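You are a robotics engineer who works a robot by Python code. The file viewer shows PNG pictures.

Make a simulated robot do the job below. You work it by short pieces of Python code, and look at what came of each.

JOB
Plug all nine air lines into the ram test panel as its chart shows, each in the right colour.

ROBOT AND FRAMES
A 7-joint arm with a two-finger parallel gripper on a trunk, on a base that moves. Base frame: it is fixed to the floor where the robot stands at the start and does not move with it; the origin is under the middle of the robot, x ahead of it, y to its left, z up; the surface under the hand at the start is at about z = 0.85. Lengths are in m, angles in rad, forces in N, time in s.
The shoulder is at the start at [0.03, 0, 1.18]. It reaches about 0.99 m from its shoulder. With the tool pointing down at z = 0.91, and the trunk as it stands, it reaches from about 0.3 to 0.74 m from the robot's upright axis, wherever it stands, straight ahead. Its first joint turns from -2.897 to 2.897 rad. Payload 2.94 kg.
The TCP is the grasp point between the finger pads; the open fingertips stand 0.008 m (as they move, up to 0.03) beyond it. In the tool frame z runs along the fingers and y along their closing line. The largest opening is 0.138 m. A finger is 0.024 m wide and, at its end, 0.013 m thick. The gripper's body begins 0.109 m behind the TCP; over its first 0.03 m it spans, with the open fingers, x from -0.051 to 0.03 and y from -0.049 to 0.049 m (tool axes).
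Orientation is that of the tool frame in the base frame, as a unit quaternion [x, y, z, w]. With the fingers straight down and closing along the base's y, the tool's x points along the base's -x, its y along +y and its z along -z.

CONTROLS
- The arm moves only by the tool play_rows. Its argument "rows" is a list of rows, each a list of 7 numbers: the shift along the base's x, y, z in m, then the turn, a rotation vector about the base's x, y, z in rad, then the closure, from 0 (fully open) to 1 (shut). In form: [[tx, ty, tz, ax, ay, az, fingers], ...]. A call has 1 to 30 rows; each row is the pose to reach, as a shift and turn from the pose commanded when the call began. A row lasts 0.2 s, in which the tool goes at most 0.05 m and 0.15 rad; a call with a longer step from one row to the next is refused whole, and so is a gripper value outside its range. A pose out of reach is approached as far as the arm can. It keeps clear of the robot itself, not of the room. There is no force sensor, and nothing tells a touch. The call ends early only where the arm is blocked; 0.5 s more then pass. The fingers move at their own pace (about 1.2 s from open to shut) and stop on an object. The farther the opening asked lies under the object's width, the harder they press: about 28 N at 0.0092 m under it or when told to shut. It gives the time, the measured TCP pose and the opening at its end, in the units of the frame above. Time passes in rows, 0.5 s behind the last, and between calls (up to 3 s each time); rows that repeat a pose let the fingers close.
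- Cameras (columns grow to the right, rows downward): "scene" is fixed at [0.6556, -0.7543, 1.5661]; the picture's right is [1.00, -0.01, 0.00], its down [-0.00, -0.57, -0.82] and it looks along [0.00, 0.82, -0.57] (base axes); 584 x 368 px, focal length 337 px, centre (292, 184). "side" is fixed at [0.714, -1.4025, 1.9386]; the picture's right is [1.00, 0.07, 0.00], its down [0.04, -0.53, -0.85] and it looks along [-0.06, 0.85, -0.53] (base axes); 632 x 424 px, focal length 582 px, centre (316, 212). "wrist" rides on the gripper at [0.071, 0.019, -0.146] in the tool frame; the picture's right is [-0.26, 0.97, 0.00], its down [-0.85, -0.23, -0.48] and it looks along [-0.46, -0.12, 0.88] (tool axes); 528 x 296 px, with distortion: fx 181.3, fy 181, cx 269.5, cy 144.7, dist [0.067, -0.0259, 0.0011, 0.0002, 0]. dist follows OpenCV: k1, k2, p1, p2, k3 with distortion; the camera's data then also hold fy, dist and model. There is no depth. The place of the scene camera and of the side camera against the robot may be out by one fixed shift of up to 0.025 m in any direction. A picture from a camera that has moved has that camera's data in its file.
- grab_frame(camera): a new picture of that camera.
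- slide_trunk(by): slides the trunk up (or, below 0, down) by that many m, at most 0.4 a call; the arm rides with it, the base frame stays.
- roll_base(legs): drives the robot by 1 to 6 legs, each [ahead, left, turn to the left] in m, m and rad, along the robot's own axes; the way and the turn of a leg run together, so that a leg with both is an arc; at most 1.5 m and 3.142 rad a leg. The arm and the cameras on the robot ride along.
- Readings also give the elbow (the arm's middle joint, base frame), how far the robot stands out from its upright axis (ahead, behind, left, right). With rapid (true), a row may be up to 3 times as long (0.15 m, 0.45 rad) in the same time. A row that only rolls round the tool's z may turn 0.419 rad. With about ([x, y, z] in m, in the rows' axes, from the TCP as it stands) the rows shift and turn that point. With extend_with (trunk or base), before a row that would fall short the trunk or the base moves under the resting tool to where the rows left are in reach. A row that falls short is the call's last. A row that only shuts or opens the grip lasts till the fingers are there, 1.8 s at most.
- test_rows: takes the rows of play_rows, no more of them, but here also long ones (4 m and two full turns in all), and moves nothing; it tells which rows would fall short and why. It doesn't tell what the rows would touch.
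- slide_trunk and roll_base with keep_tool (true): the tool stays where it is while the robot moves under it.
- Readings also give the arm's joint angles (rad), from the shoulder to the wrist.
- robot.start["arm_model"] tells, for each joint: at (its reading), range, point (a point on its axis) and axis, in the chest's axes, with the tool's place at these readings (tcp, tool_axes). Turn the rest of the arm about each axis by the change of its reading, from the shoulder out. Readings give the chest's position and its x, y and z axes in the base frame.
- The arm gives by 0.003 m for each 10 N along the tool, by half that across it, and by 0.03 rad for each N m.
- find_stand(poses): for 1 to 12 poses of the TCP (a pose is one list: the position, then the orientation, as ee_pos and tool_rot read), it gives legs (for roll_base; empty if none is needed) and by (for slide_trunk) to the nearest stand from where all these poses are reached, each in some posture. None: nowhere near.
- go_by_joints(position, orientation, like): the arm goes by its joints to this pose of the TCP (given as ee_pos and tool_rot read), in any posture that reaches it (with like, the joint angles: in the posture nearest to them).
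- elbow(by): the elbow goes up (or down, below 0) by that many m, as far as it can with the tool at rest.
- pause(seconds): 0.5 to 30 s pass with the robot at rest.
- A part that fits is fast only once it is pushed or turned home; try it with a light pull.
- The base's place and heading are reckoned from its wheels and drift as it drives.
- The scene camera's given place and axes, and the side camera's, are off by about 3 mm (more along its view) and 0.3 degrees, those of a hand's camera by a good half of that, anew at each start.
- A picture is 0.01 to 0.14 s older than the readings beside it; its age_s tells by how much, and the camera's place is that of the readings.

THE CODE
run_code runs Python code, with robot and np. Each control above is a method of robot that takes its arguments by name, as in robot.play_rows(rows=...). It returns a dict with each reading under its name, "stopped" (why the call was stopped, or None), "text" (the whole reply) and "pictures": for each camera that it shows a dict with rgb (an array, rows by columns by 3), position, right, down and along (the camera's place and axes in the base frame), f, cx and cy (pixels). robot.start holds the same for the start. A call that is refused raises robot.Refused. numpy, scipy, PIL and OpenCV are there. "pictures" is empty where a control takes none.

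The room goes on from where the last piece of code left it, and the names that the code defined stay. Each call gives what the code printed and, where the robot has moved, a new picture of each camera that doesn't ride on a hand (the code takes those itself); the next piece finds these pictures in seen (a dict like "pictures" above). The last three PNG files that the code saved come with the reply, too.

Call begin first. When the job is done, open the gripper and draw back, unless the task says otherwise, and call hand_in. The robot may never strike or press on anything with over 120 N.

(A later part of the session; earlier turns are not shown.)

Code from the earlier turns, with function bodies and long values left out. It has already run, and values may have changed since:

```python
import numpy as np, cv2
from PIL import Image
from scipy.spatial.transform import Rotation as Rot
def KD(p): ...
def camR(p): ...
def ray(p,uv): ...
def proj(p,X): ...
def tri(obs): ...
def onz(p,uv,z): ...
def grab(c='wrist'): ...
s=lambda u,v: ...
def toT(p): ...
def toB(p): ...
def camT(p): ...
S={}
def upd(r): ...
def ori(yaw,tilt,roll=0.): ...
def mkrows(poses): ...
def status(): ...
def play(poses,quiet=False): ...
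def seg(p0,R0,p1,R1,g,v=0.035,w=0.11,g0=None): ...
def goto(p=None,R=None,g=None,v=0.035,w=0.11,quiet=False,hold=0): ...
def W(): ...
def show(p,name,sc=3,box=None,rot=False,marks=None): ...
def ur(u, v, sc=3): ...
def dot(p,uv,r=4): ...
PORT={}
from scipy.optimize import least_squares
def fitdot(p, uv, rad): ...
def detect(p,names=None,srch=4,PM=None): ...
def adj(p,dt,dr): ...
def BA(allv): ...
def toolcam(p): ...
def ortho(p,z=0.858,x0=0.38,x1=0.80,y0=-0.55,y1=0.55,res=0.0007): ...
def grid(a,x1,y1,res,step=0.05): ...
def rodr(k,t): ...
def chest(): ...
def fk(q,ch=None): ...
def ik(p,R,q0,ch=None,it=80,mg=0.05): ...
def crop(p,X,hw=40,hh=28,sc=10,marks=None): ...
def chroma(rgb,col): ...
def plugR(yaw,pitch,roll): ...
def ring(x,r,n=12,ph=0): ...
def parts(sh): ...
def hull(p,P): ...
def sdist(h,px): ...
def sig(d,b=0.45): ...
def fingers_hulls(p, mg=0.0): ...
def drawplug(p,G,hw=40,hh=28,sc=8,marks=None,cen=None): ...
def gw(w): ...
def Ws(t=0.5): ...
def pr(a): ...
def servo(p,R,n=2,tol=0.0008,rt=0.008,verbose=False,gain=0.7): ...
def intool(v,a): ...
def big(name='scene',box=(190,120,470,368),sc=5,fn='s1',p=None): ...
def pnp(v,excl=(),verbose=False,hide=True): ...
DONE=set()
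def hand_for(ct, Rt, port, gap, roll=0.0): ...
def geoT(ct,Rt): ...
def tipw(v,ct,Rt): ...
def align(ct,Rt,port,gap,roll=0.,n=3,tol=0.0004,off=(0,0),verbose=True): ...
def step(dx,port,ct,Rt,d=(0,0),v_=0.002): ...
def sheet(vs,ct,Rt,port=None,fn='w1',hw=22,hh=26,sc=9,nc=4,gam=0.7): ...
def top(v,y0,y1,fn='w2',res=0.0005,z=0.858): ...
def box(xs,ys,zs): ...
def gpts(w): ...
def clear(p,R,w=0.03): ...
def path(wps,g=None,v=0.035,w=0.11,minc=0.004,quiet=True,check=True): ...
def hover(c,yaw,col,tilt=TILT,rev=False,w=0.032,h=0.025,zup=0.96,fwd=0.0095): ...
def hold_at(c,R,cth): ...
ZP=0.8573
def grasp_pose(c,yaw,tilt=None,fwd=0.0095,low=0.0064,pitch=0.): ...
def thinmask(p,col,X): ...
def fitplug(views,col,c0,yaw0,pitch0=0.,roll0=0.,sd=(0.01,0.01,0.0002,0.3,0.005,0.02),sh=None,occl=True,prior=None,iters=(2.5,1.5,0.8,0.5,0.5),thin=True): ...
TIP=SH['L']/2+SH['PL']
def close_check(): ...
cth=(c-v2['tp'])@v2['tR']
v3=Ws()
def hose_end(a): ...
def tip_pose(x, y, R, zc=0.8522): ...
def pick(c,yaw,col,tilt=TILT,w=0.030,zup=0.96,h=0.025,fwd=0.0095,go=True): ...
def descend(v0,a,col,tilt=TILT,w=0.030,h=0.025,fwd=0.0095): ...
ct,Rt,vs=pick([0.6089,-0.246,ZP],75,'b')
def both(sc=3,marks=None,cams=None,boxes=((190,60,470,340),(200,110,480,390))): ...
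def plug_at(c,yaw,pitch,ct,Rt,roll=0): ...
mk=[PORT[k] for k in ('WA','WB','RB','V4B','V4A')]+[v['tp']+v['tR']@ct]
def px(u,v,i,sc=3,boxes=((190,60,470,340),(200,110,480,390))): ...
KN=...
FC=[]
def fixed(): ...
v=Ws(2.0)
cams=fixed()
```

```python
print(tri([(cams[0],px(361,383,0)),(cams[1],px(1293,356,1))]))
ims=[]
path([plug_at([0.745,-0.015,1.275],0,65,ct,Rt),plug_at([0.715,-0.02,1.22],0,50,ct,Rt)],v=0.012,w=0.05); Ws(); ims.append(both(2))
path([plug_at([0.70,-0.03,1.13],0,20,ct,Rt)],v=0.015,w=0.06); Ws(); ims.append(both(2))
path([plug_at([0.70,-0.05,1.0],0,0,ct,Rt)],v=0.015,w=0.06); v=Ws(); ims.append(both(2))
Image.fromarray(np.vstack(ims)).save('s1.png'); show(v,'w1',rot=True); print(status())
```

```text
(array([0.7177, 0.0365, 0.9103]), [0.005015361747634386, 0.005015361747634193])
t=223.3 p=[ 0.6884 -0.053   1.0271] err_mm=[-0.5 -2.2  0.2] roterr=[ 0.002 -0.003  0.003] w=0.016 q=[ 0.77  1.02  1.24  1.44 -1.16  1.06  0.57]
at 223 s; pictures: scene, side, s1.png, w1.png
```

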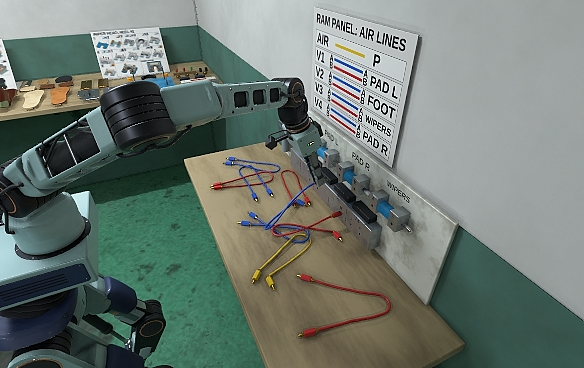

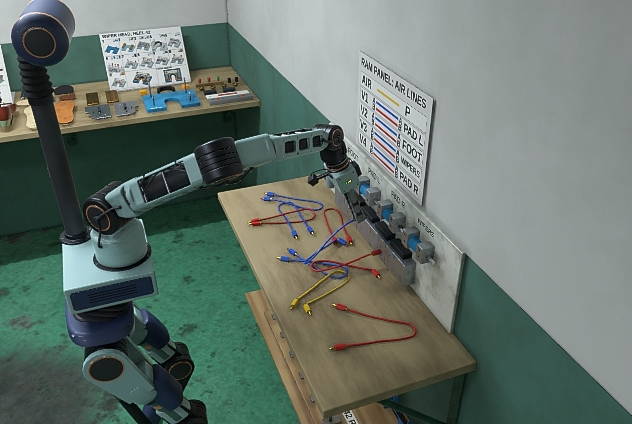

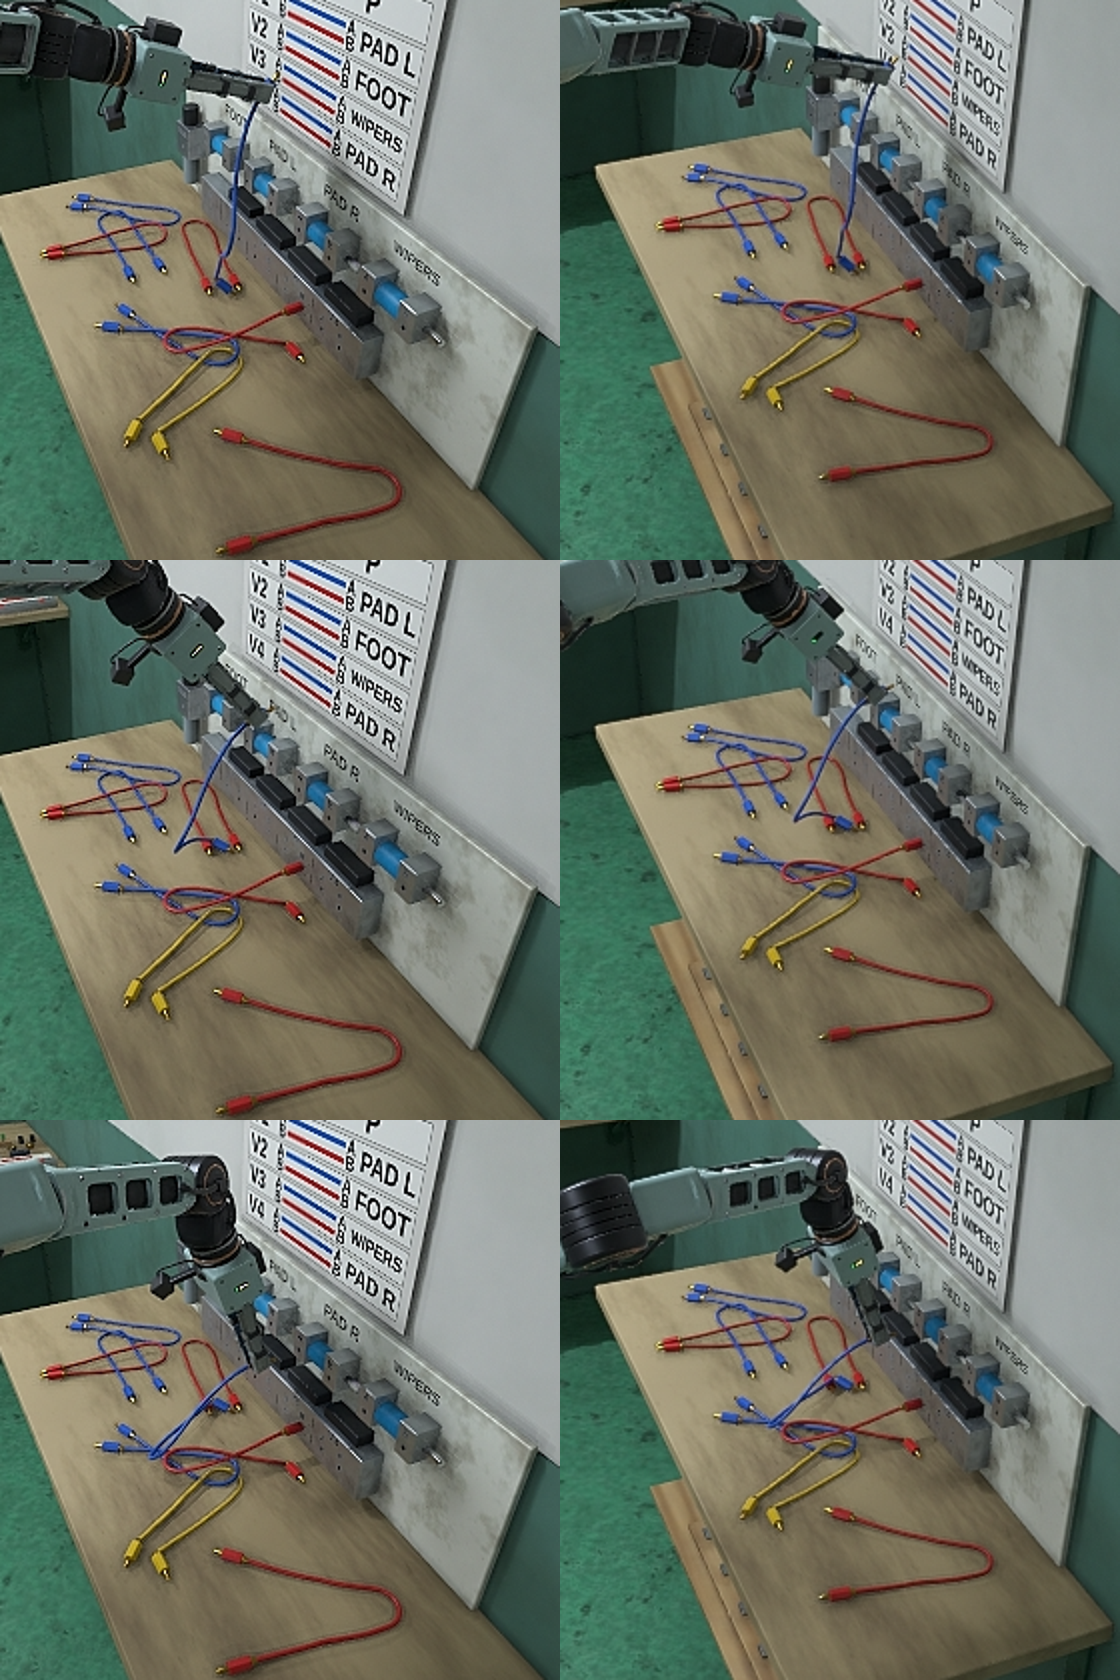

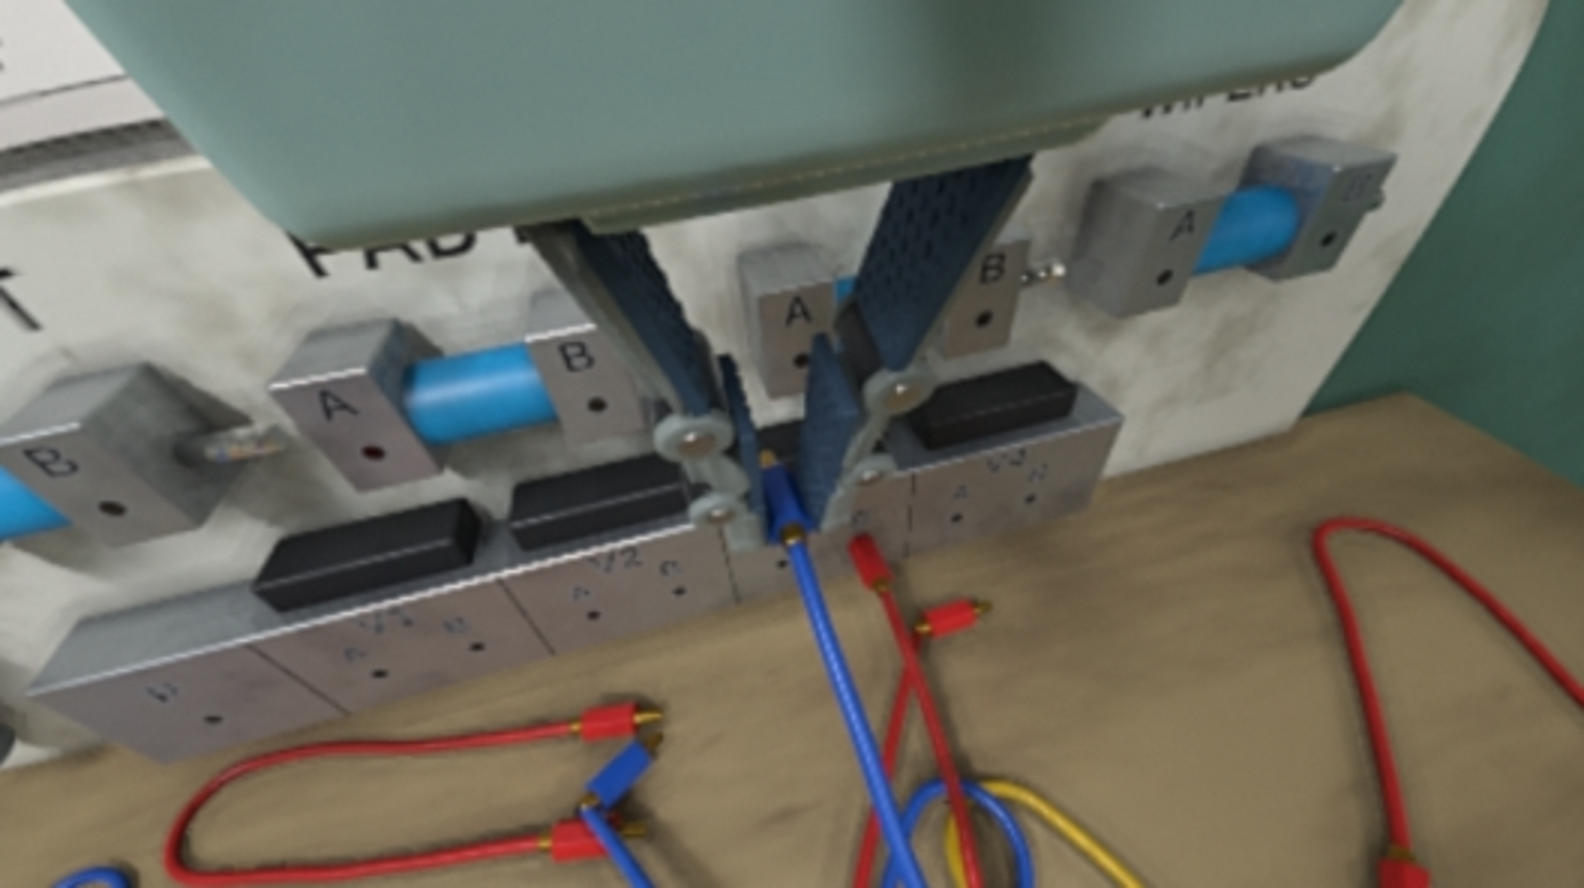

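```python
def approach(ct,Rt,port,roll=0.,gap=0.003,off=(0,0)):
    p,R=hand_for(ct,Rt,port,gap+0.005,roll); print('clear at home',clear(p+[0.005+gap+0.014,0,0],R,0.016))
    path([(p+[0,0.001,0],R)],v=0.015,w=0.08)
    v=pnp(Ws(),excl=[port]); e=PORT[port]+[-gap,off[0],off[1]]-tipw(v,ct,Rt)
    goto(S['cp']+e,quiet=True,v=0.005)
    return align(ct,Rt,port,gap,roll,n=3,tol=0.0005,off=off)
def enter(ct,Rt,port):
    vs=[step(0.004,port,ct,Rt),step(0.0035,port,ct,Rt)]; return vs
def lagx(v): return (v['tp']-S['cp'])[0]
port='V3A'
p,R=hand_for(ct,Rt,port,0.022); path([(p+[0,0,0.02],R),(p,R)],v=0.015)
vs=[pnp(Ws())]
vs.append(approach(ct,Rt,port)); L0=lagx(vs[-1])
vs+=enter(ct,Rt,port)
sheet(vs,ct,Rt,port); show(vs[-1],'w2',rot=True);
```

```text
clear at home (0.002, 'tip')
   align 7 [ 0.03 -0.05 -0.09] [-0.004  0.003 -0.001]
   step 7 tip-port [1.2 0.1 1. ] lag [ 0.1 -1.9  1.2] rot [ 0.003 -0.003  0.001] w 0.016
   step 6 tip-port [3.2 0.1 1.1] lag [-1.3 -1.9  1.3] rot [0.004 0.    0.   ] w 0.016
at 231 s; pictures: scene, side, w1.png, w2.png
```

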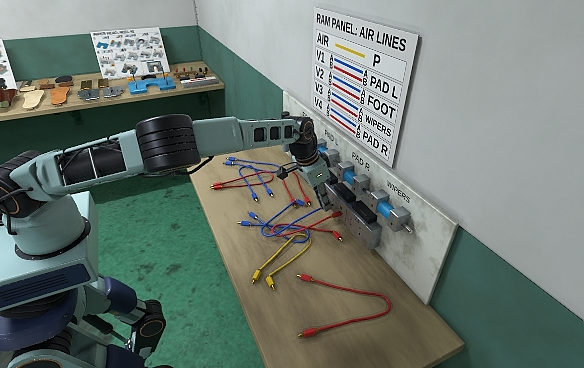

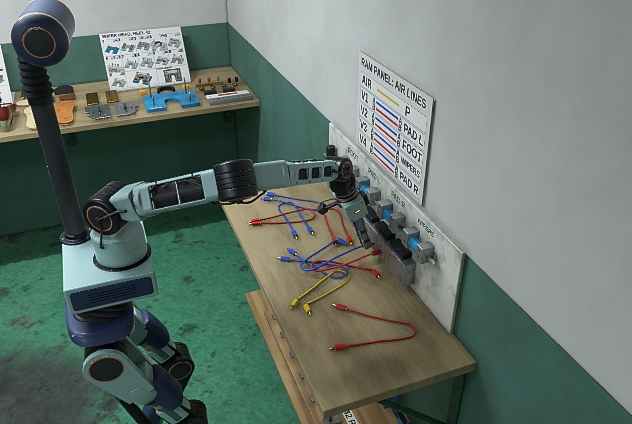

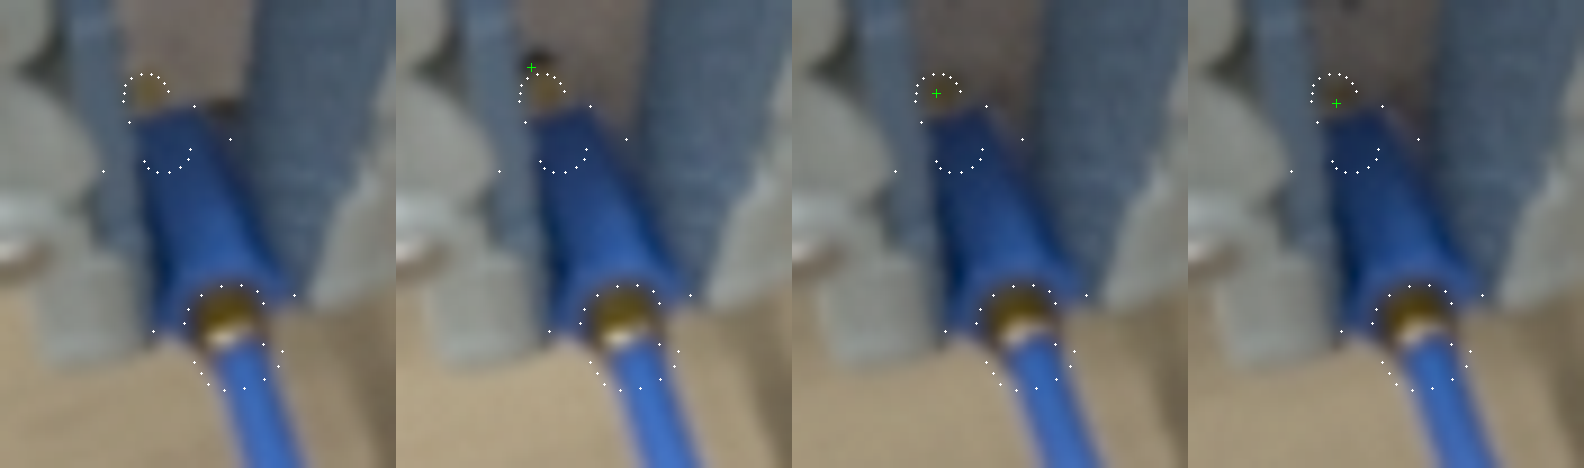

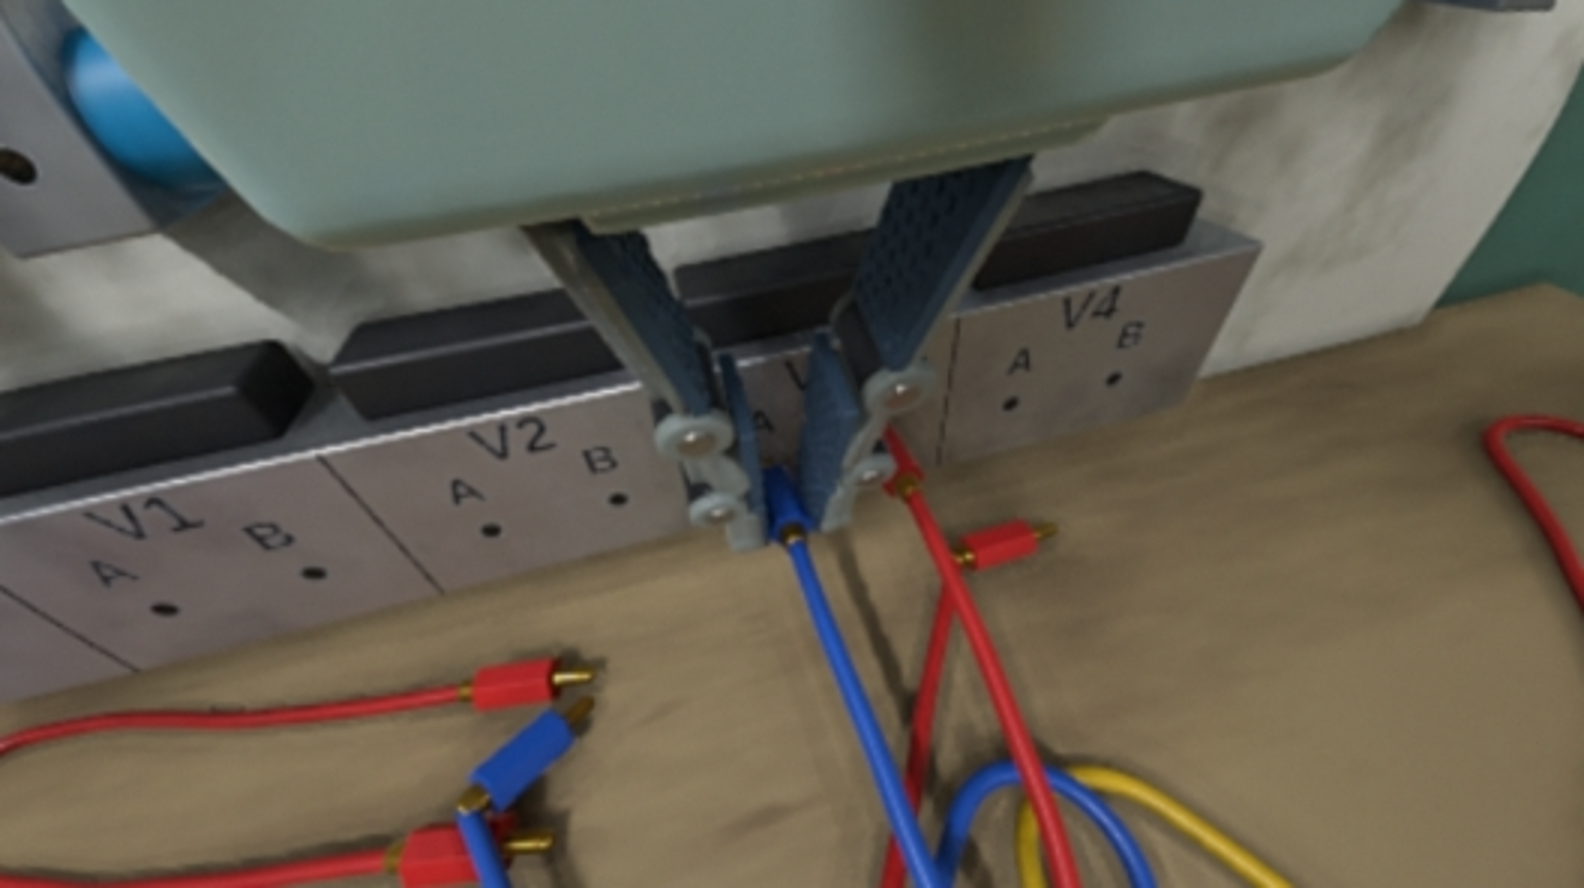

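```python
def depth(v,ct,Rt,port): return (tipw(v,ct,Rt)-PORT[port])[0]
def home(ct,Rt,port,L0,maxlag=0.0078):
    vs=[]; 
    for i in range(12):
        v=step(0.0025,port,ct,Rt); vs.append(v)
        if L0-lagx(v)>maxlag or depth(v,ct,Rt,port)>0.017: break
    d1=depth(v,ct,Rt,port); back=L0-lagx(v)
    v=step(-back-0.002,port,ct,Rt); vs.append(v); d2=depth(v,ct,Rt,port)
    print(f'depth pushed {d1*1000:.1f}, pulled {d2*1000:.1f}, pull lag {(lagx(v)-L0)*1000:.1f}')
    goto(S['cp']+[max(0,lagx(v)-L0),0,0],quiet=True)
    return vs,d1,d2
vs,d1,d2=home(ct,Rt,port,L0)
sheet(vs[-8:],ct,Rt,port);
```

```text
step 6 tip-port [6.  0.1 1. ] lag [-1.  -2.1  1.3] rot [0.004 0.    0.002] w 0.016
   step 6 tip-port [6.9 0.1 1. ] lag [-2.5 -1.9  1.3] rot [0.004 0.003 0.001] w 0.016
   step 6 tip-port [ 8.3 -0.   0.8] lag [-3.6 -2.   1.2] rot [ 0.003  0.006 -0.   ] w 0.016
   step 6 tip-port [9.  0.1 0.7] lag [-5.2 -2.   1.3] rot [0.004 0.011 0.002] w 0.016
   step 6 tip-port [12.9  0.   0.5] lag [-3.9 -2.1  1. ] rot [0.004 0.007 0.002] w 0.016
   step 6 tip-port [13.  -0.   0.1] lag [-6.1 -2.   0.9] rot [0.002 0.014 0.   ] w 0.016
   step 6 tip-port [13.2  0.  -0.7] lag [-8.2 -1.9  0.4] rot [ 0.002  0.022 -0.001] w 0.016
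   step 6 tip-port [13.1  0.1 -0.2] lag [ 1.1 -2.  -0.1] rot [ 0.005 -0.006  0.001] w 0.016
depth pushed 13.2, pulled 13.1, pull lag 1.2
at 241 s; pictures: scene, side, w1.png
```

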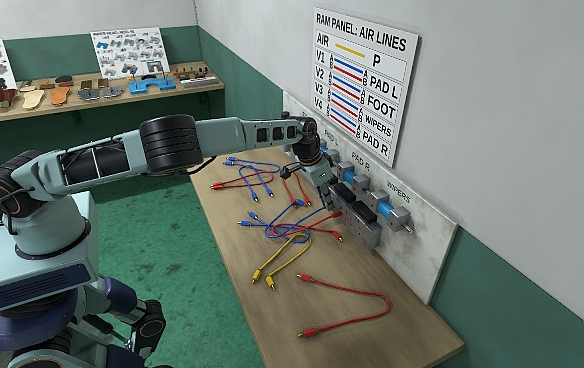

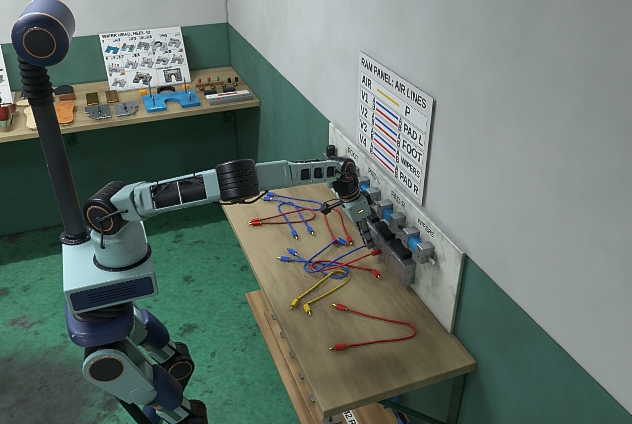

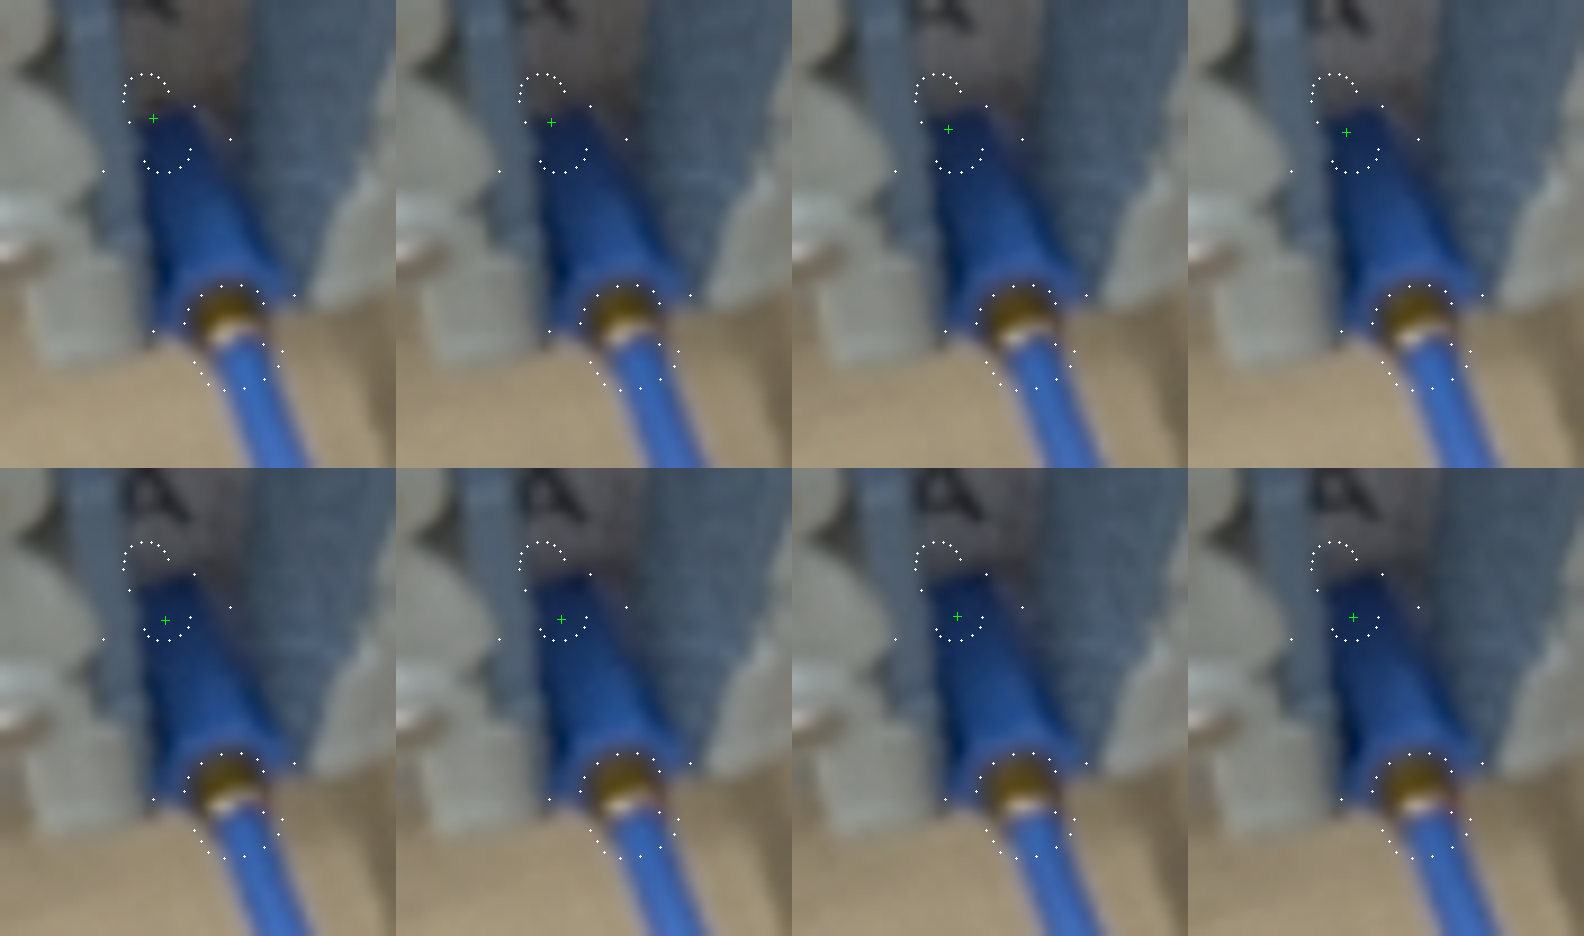

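```python
def release(port,up=0.045,w=0.024):
    goto(g=gw(w),quiet=True); goto(S['cp']-S['cR'][:,2]*up,v=0.015,quiet=True); DONE.add(port)
vlast=vs[-1]
release(port)
tc=toolcam(vlast)
def onx(tc,uv,x):
    o,d=ray(tc,uv); return o+d*(x-o[0])/d[0]
for nm,uv in dict(Ltipout=(730,548),Ltipin=(767,545),Rtipin=(815,530),Rtipout=(848,524),Lk1out=(690,512),Lk1c=(713,512),Rk1out=(893,467),Rk1c=(870,470),Lk2out=(656,436),Lk2c=(693,437),Rk2out=(935,383),Rk2c=(898,390)).items():
    print(nm,onx(tc,ur(*uv),0.0125))
path([([0.68,-0.15,0.97],ori(0,20))]); v4=pnp(Ws())
a1,e,G1=fitplug([v4],'r',[0.718,-0.1405,ZP],-87); print(pr(a1),e,hose_end(a1))
show(v4,'w1',rot=True);
```

```text
Ltipout [0.0125 0.0213 0.0193]
Ltipin [0.0125 0.0094 0.0257]
Rtipin [ 0.0125 -0.0067  0.0232]
Rtipout [ 0.0125 -0.0183  0.0258]
Lk1out [ 0.0125  0.0291 -0.0154]
Lk1c [ 0.0125  0.0235 -0.0118]
Rk1out [ 0.0125 -0.0267 -0.0118]
Rk1c [ 0.0125 -0.0198 -0.0136]
Lk2out [ 0.0125  0.0301 -0.0545]
Lk2c [ 0.0125  0.0234 -0.0511]
Rk2out [ 0.0125 -0.0283 -0.0501]
Rk2c [ 0.0125 -0.02   -0.0508]
c=[ 0.7179 -0.1402  0.8573] ypr=[-87.9  -0.    0.1] 0.05035303795441378 [ 0.7172 -0.1204  0.8573]
at 244 s; pictures: scene, side, w1.png
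```

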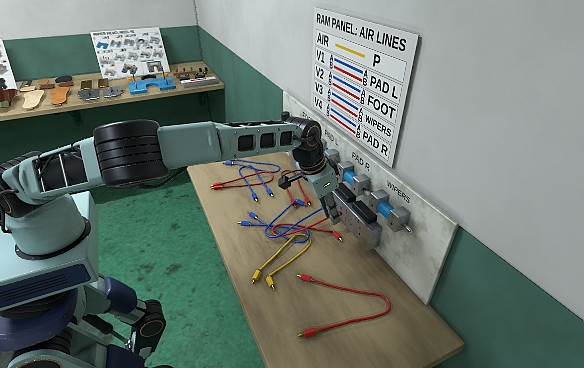

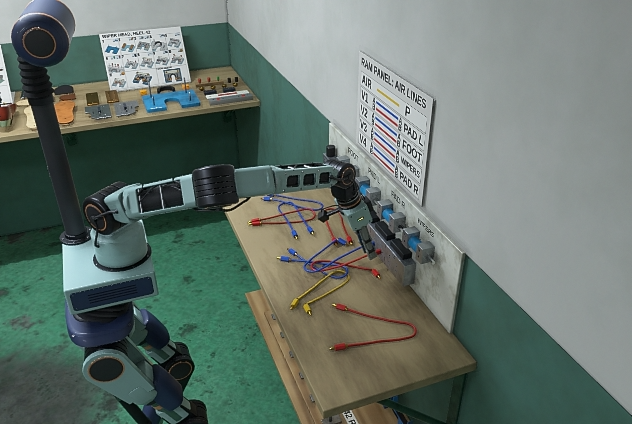

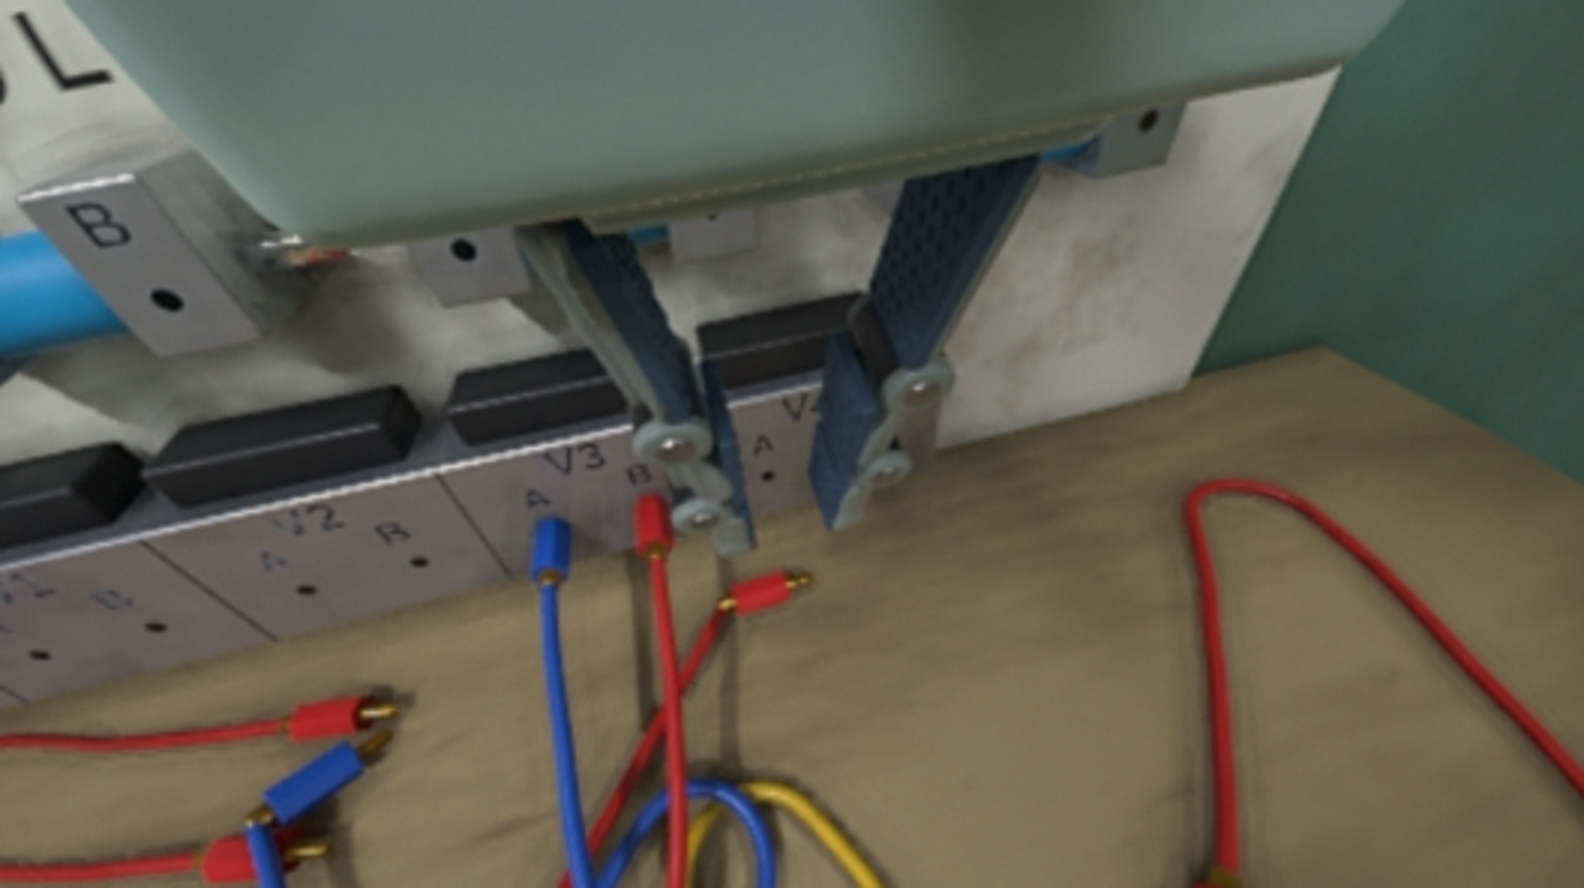

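```python
def gpts(w):
    h=w/2
    return dict(tip=box((-.012,.012),(-h-.013,h+.013),(0.03,0.0)),kn=box((-.013,.013),(-h-.021,h+.021),(-0.006,-0.058)),link=box((-.013,.013),(-max(.046,h+.02),max(.046,h+.02)),(-0.1,-0.109)),
      body=box((-.031,.031),(-.05,.05),(-.109,-.135,-.16,-.18)),mod=box((-.052,),(-.025,.025),(-.109,-.135,-.17)),
      cam=box((.05,.095),(0.0,.045),(-.135,-.175)),wrist=np.array([[.05*np.cos(t),.05*np.sin(t),z] for t in np.arange(8)*np.pi/4 for z in (-.2,-.25,-.3)]))
def lean_pose(c,yaw,tilt,roll,w,fwd=0.0105,zc=0.8510):
    R=ori(yaw,tilt,roll); a=np.array([np.cos(np.radians(yaw)),np.sin(np.radians(yaw)),0])
    up=Rot.from_rotvec(a*np.radians(roll)).apply([0,0,1.])
    p=np.array(c)+a*(fwd-0.024*np.cos(np.radians(tilt)))-R@np.array([0.012,0,0.03])
    zmin=(gpts(w)['tip']@R.T+p)[:,2].min()
    return p+up*(zc-zmin)/up[2],R
c=a1[:3].copy(); yaw=np.degrees(a1[3])
p,R=lean_pose(c,yaw,7,9,0.022); print(clear(p,R,0.022),p)
goto(g=gw(0.022),quiet=True)
path([([0.68,-0.16,0.97],R),(p-R[:,2]*0.03+[-0.006,-0.012,0],R),(p-R[:,2]*0.016+[-0.001,0,0],R)],v=0.02)
v0=servo(p-R[:,2]*0.016,R,n=2,verbose=True)
a2,e,G2=fitplug([v0],'r',c,yaw); print(pr(a2),e)
Image.fromarray(np.hstack([drawplug(v0,G2,40,40,8),cv2.resize(show(v0,None,rot=True),(1140,640))])).save('w1.png')
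```

```text
(0.0037, 'body') [ 0.7133 -0.1353  0.8856]
   servo [ 0.9  2.4 -0.7] [0.002 0.001 0.003]
   servo [0.4 1.2 1.3] [0.001 0.    0.003]
   servo [-0.7 -0.6 -1.3] [0.001 0.001 0.005]
c=[ 0.7195 -0.14    0.8573] ypr=[-84.5   0.   -0. ] 0.12081634832976937
at 252 s; pictures: scene, side, w1.png
```

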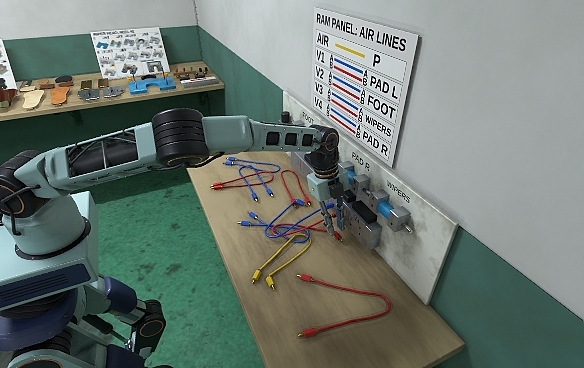

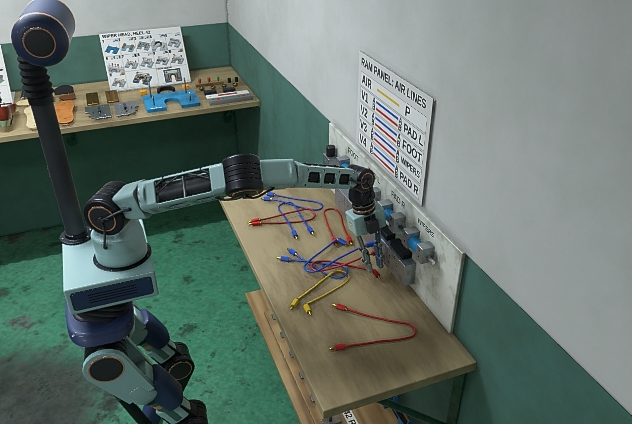

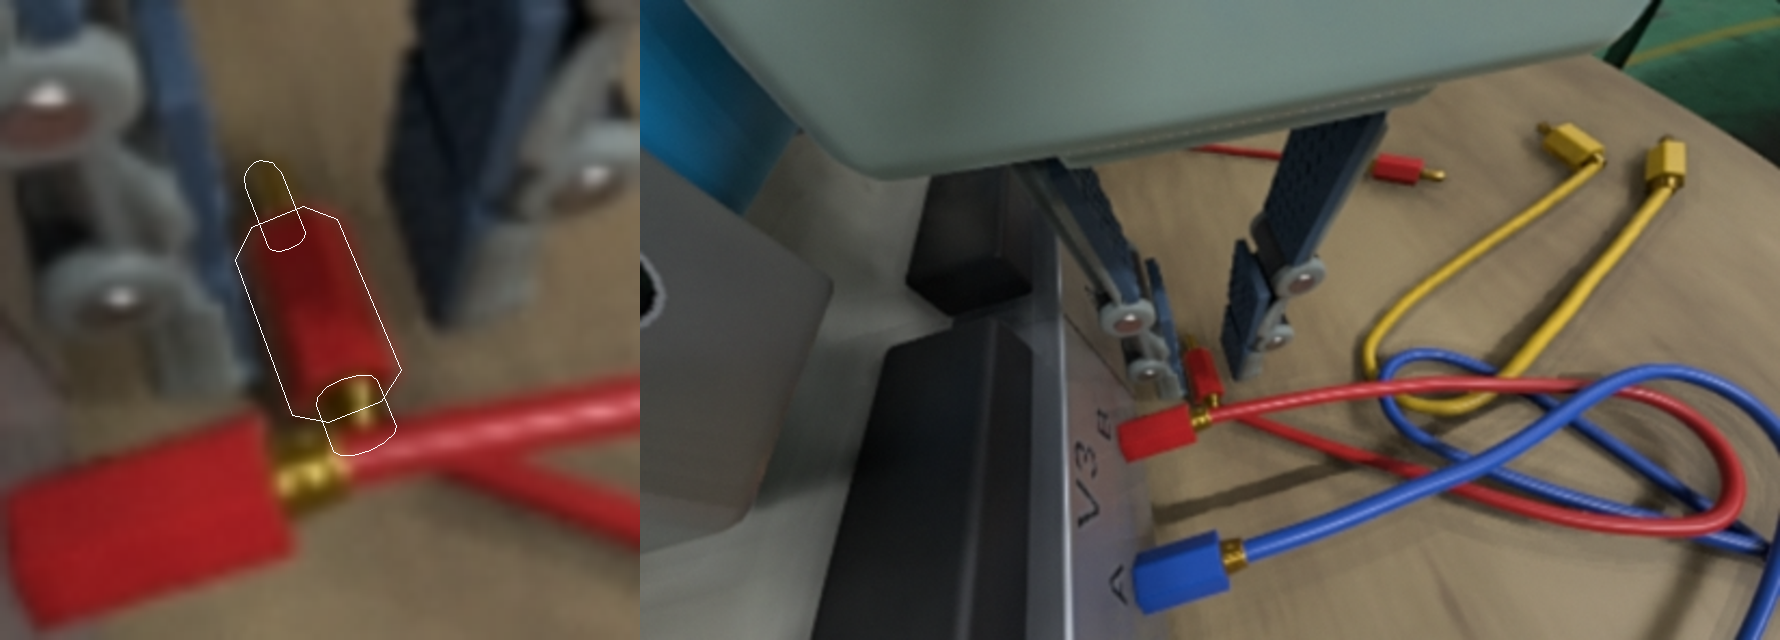

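```python
path([(S['cp']+R[:,2]*0.015,None)],v=0.008,minc=0.001); v1=servo(p,R,n=1,verbose=True)
v2=close_check()
cth=(c-v2['tp'])@v2['tR']; print(cth)
path([(S['cp']+[-0.003,0,0.002],None),(S['cp']+[-0.032,-0.012,0.002],None)],v=0.008,minc=0.001)
v3=Ws(); print(status())
Image.fromarray(np.hstack([crop(toolcam(v),cth,30,30,9) for v in (v1,v2,v3)])).save('w1.png'); show(v3,'w2',rot=True);
```

```text
servo [-1.   0.3 -2. ] [0.002 0.001 0.004]
   servo [ 1.7  0.2 -0.6] [ 0.001  0.002 -0.006]
closed t=256.3 p=[ 0.7118 -0.1361  0.8897] err_mm=[-0.5 -3.6  4. ] roterr=[-0.001 -0.005 -0.001] w=0.0076 q=[ 0.56  1.22  0.87  1.07 -1.05  1.08  1.86]
Traceback (most recent call last):
  File "code43", line 3, in <module>
    v2=close_check()
  File "code28", line 5, in close_check
    if not 0.012<S['w']<0.018: raise RuntimeError(f"width {S['w']}")
                               ^^^^^^^^^^^^^^^^^^^^^^^^^^^^^^^^^^^^^
RuntimeError: width 0.0076
at 256 s; pictures: scene, side
```

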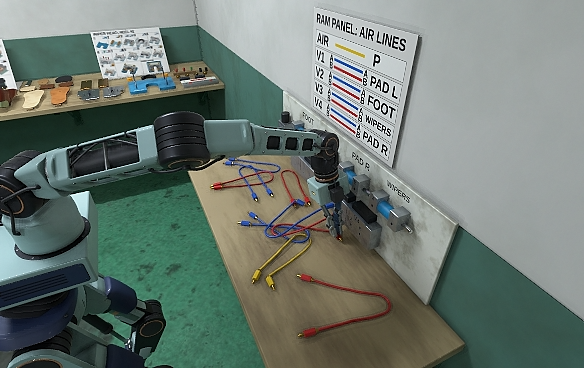

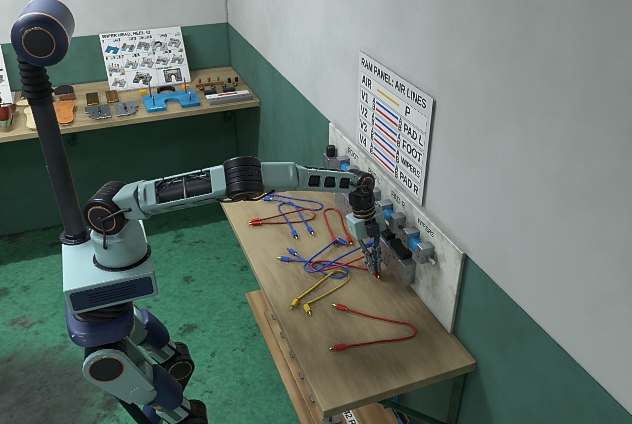

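```python
goto(g=gw(0.023),hold=1); v1=Ws()
a2,e,G2=fitplug([v1],'r',c,yaw); print(pr(a2),e)
path([(S['cp']+[-0.036,-0.006,0.0007],None)],v=0.006,minc=0.001)
v3=Ws(); print(status())
a3,e,G3=fitplug([v3],'r',a2[:3]+[-0.032,-0.004,0],yaw); print(pr(a3),e)
Image.fromarray(np.hstack([drawplug(v1,G2,36,36,10),drawplug(v3,G3,36,36,10)])).save('w1.png')
```

```text
t=257.1 p=[ 0.7124 -0.1339  0.8852] err_mm=[ 0.  -1.5 -0.5] roterr=[ 0.001  0.003 -0.002] w=0.0232 q=[ 0.55  1.23  0.87  1.06 -1.05  1.08  1.85]
c=[ 0.7185 -0.1396  0.8573] ypr=[-83.3  -0.    0. ] 0.10012931819159711
t=260.2 p=[ 0.6764 -0.1413  0.887 ] err_mm=[ 0.  -2.9  0.6] roterr=[ 0.002  0.002 -0.001] w=0.0232 q=[ 0.65  1.15  0.88  1.26 -1.08  1.01  1.93]
c=[ 0.6819 -0.1485  0.8573] ypr=[-118.7   -0.    -0.2] 0.11471533457656143
at 260 s; pictures: scene, side, w1.png
```

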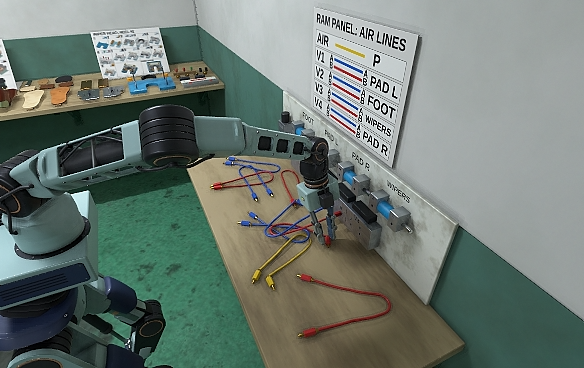

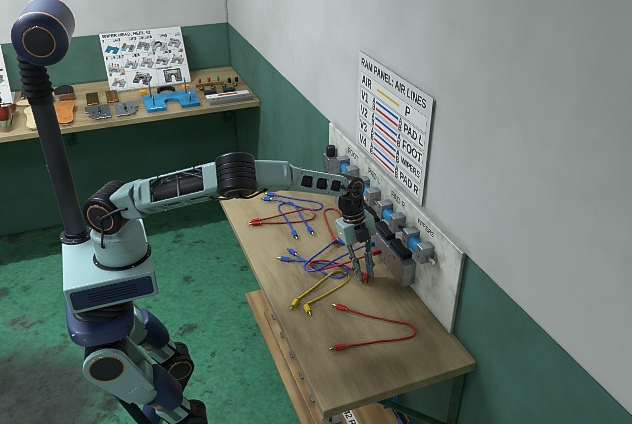

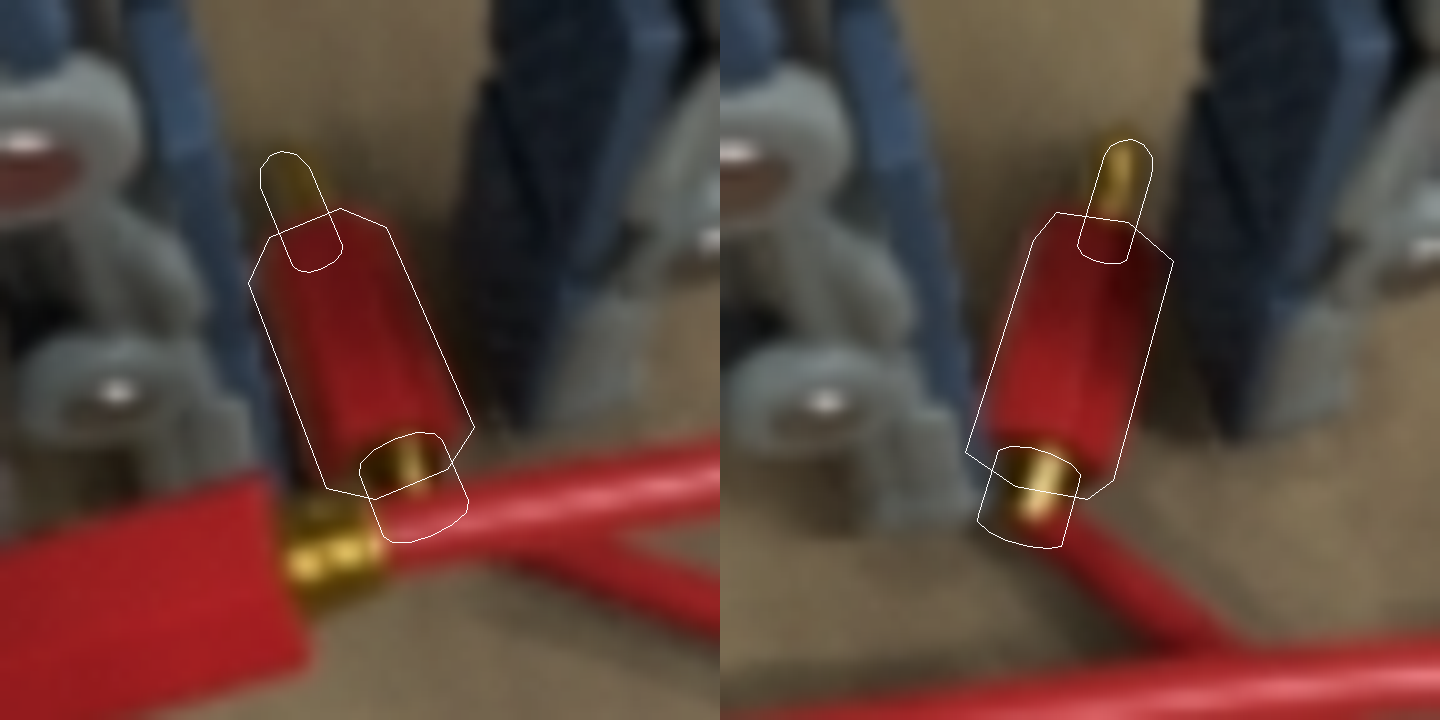

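```python
c=np.array([0.6825,-0.148,ZP]); p,R=grasp_pose(c,-100,15,fwd=0.0095); print(clear(p,R,0.024))
err=v3['tp']-S['cp']
path([(p-err+[0,0,0.0025],R),(p-err+[0,0,0.0005],R)],v=0.004,w=0.05,minc=0.001); v1=Ws()
print('corner',(v1['tp']+v1['tR']@[.012,0,.03])[2])
a2,e,G2=fitplug([v1],'r',c,-110); print(pr(a2),e)
goto(g=gw(0.019),hold=1); v2=Ws()
a3,e,G3=fitplug([v2],'r',c,-105); print(pr(a3),e,intool(v2,a3)[0])
Image.fromarray(np.hstack([drawplug(v1,G2,36,36,10),drawplug(v2,G3,36,36,10)])).save('w1.png')
```

```text
(-0.0028, 'cam')
Traceback (most recent call last):
  File "code45", line 4, in <module>
    path([(p-err+[0,0,0.0025],R),(p-err+[0,0,0.0005],R)],v=0.004,w=0.05,minc=0.001); v1=Ws()
    ~~~~^^^^^^^^^^^^^^^^^^^^^^^^^^^^^^^^^^^^^^^^^^^^^^^^^^^^^^^^^^^^^^^^^^^^^^^^^^^
  File "code23", line 26, in path
    if cs[0]<minc: raise RuntimeError(f'clearance {cs}')
                   ^^^^^^^^^^^^^^^^^^^^^^^^^^^^^^^^^^^^^
RuntimeError: clearance (-0.0029, 'cam')
at 260 s; pictures: none, as the robot has not moved
```

```python
c=np.array([0.6825,-0.148,ZP]); p,R=grasp_pose(c,-88,15,fwd=0.0105); print(clear(p,R,0.024))
err=v3['tp']-S['cp']
path([(p-err+[0,0,0.0025],R),(p-err+[0,0,0.0003],R)],v=0.004,w=0.05,minc=0.001); v1=Ws()
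print('corner',(v1['tp']+v1['tR']@[.012,0,.03])[2])
a2,e,G2=fitplug([v1],'r',c,-110); print(pr(a2),e)
goto(g=gw(0.019),hold=1); v2=Ws()
a3,e,G3=fitplug([v2],'r',c,-100); print(pr(a3),e,intool(v2,a3)[0])
Image.fromarray(np.hstack([drawplug(v1,G2,36,36,10),drawplug(v2,G3,36,36,10)])).save('w1.png')
```

```text
(0.0173, 'body')
corner 0.8510189476318218
c=[ 0.6821 -0.1536  0.8573] ypr=[-123.5   -0.    -0.3] 0.13083706425804295
t=267.7 p=[ 0.682  -0.1384  0.8823] err_mm=[-0.2 -2.6 -0. ] roterr=[ 0.001 -0.     0.003] w=0.0196 q=[ 0.45  1.22  0.79  1.02 -1.08  1.25  1.89]
c=[ 0.6816 -0.1558  0.8573] ypr=[-119.4    0.    -0.1] 0.1285611843841308 [-0.0096 -0.0016  0.0296]
at 268 s; pictures: scene, side, w1.png
```

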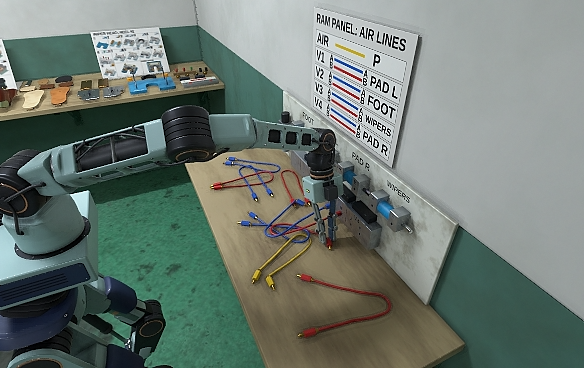

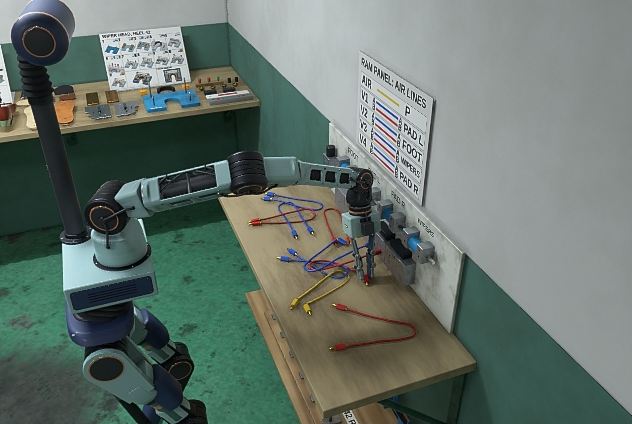

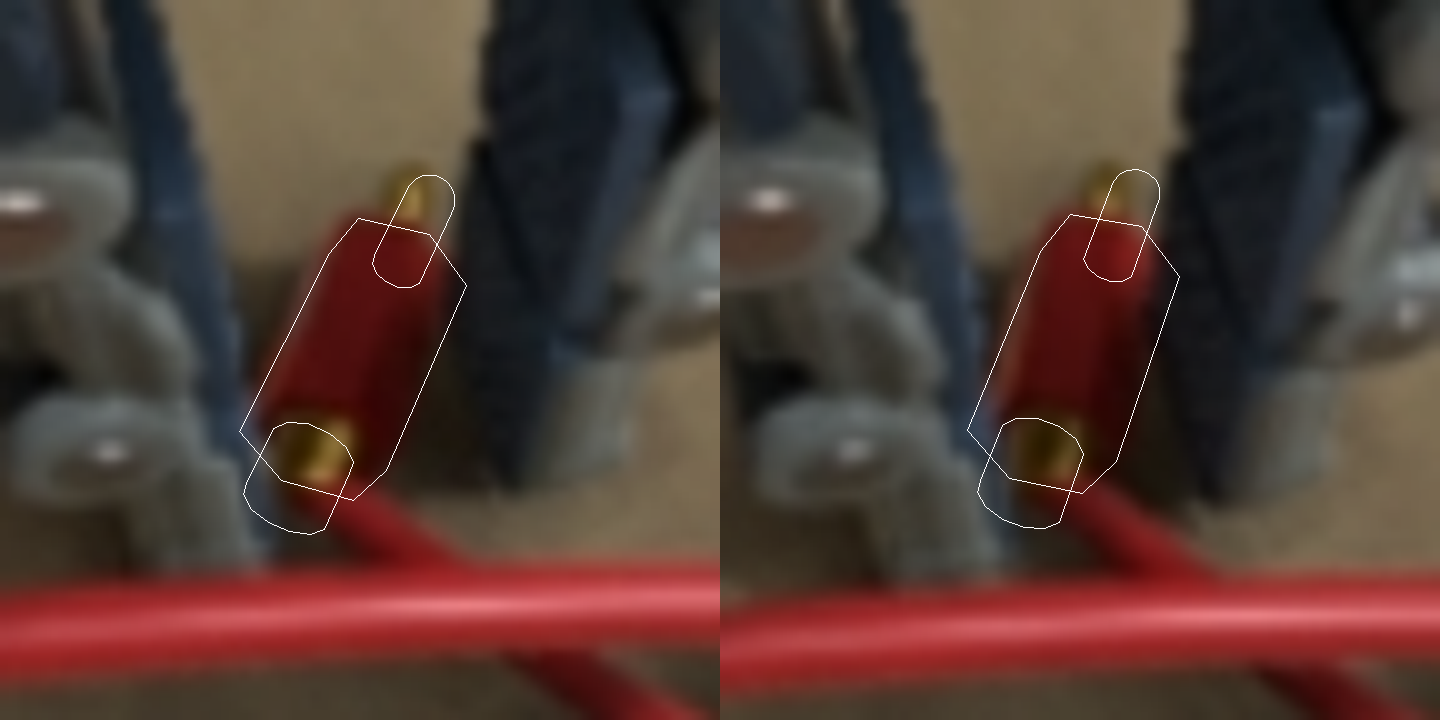

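```python
goto(g=gw(0.022),quiet=True)
path([(S['cp']+[0,-0.008,0.0003],None)],v=0.003,minc=0.001); v1=Ws()
a2,e,G2=fitplug([v1],'r',[0.682,-0.156,ZP],-110); print(pr(a2),e,intool(v1,a2)[0])
goto(g=gw(0.0185),hold=1); v2=Ws()
a3,e,G3=fitplug([v2],'r',a2[:3],-100); print(pr(a3),e,intool(v2,a3)[0])
Image.fromarray(np.hstack([drawplug(v1,G2,36,36,10),drawplug(v2,G3,36,36,10)])).save('w1.png')
```

```text
c=[ 0.6827 -0.1619  0.8573] ypr=[-125.6   -0.    -0.2] 0.10865916731908447 [-0.0082 -0.0017  0.0302]
t=270.9 p=[ 0.684  -0.1458  0.8845] err_mm=[ 1.8 -2.   1.9] roterr=[-0.001 -0.002  0.002] w=0.0189 q=[ 0.47  1.23  0.81  1.01 -1.09  1.26  1.88]
c=[ 0.6831 -0.1639  0.8573] ypr=[-121.6   -0.    -0.1] 0.1223487826344136 [-0.0103 -0.0014  0.0308]
at 271 s; pictures: scene, side, w1.png
```

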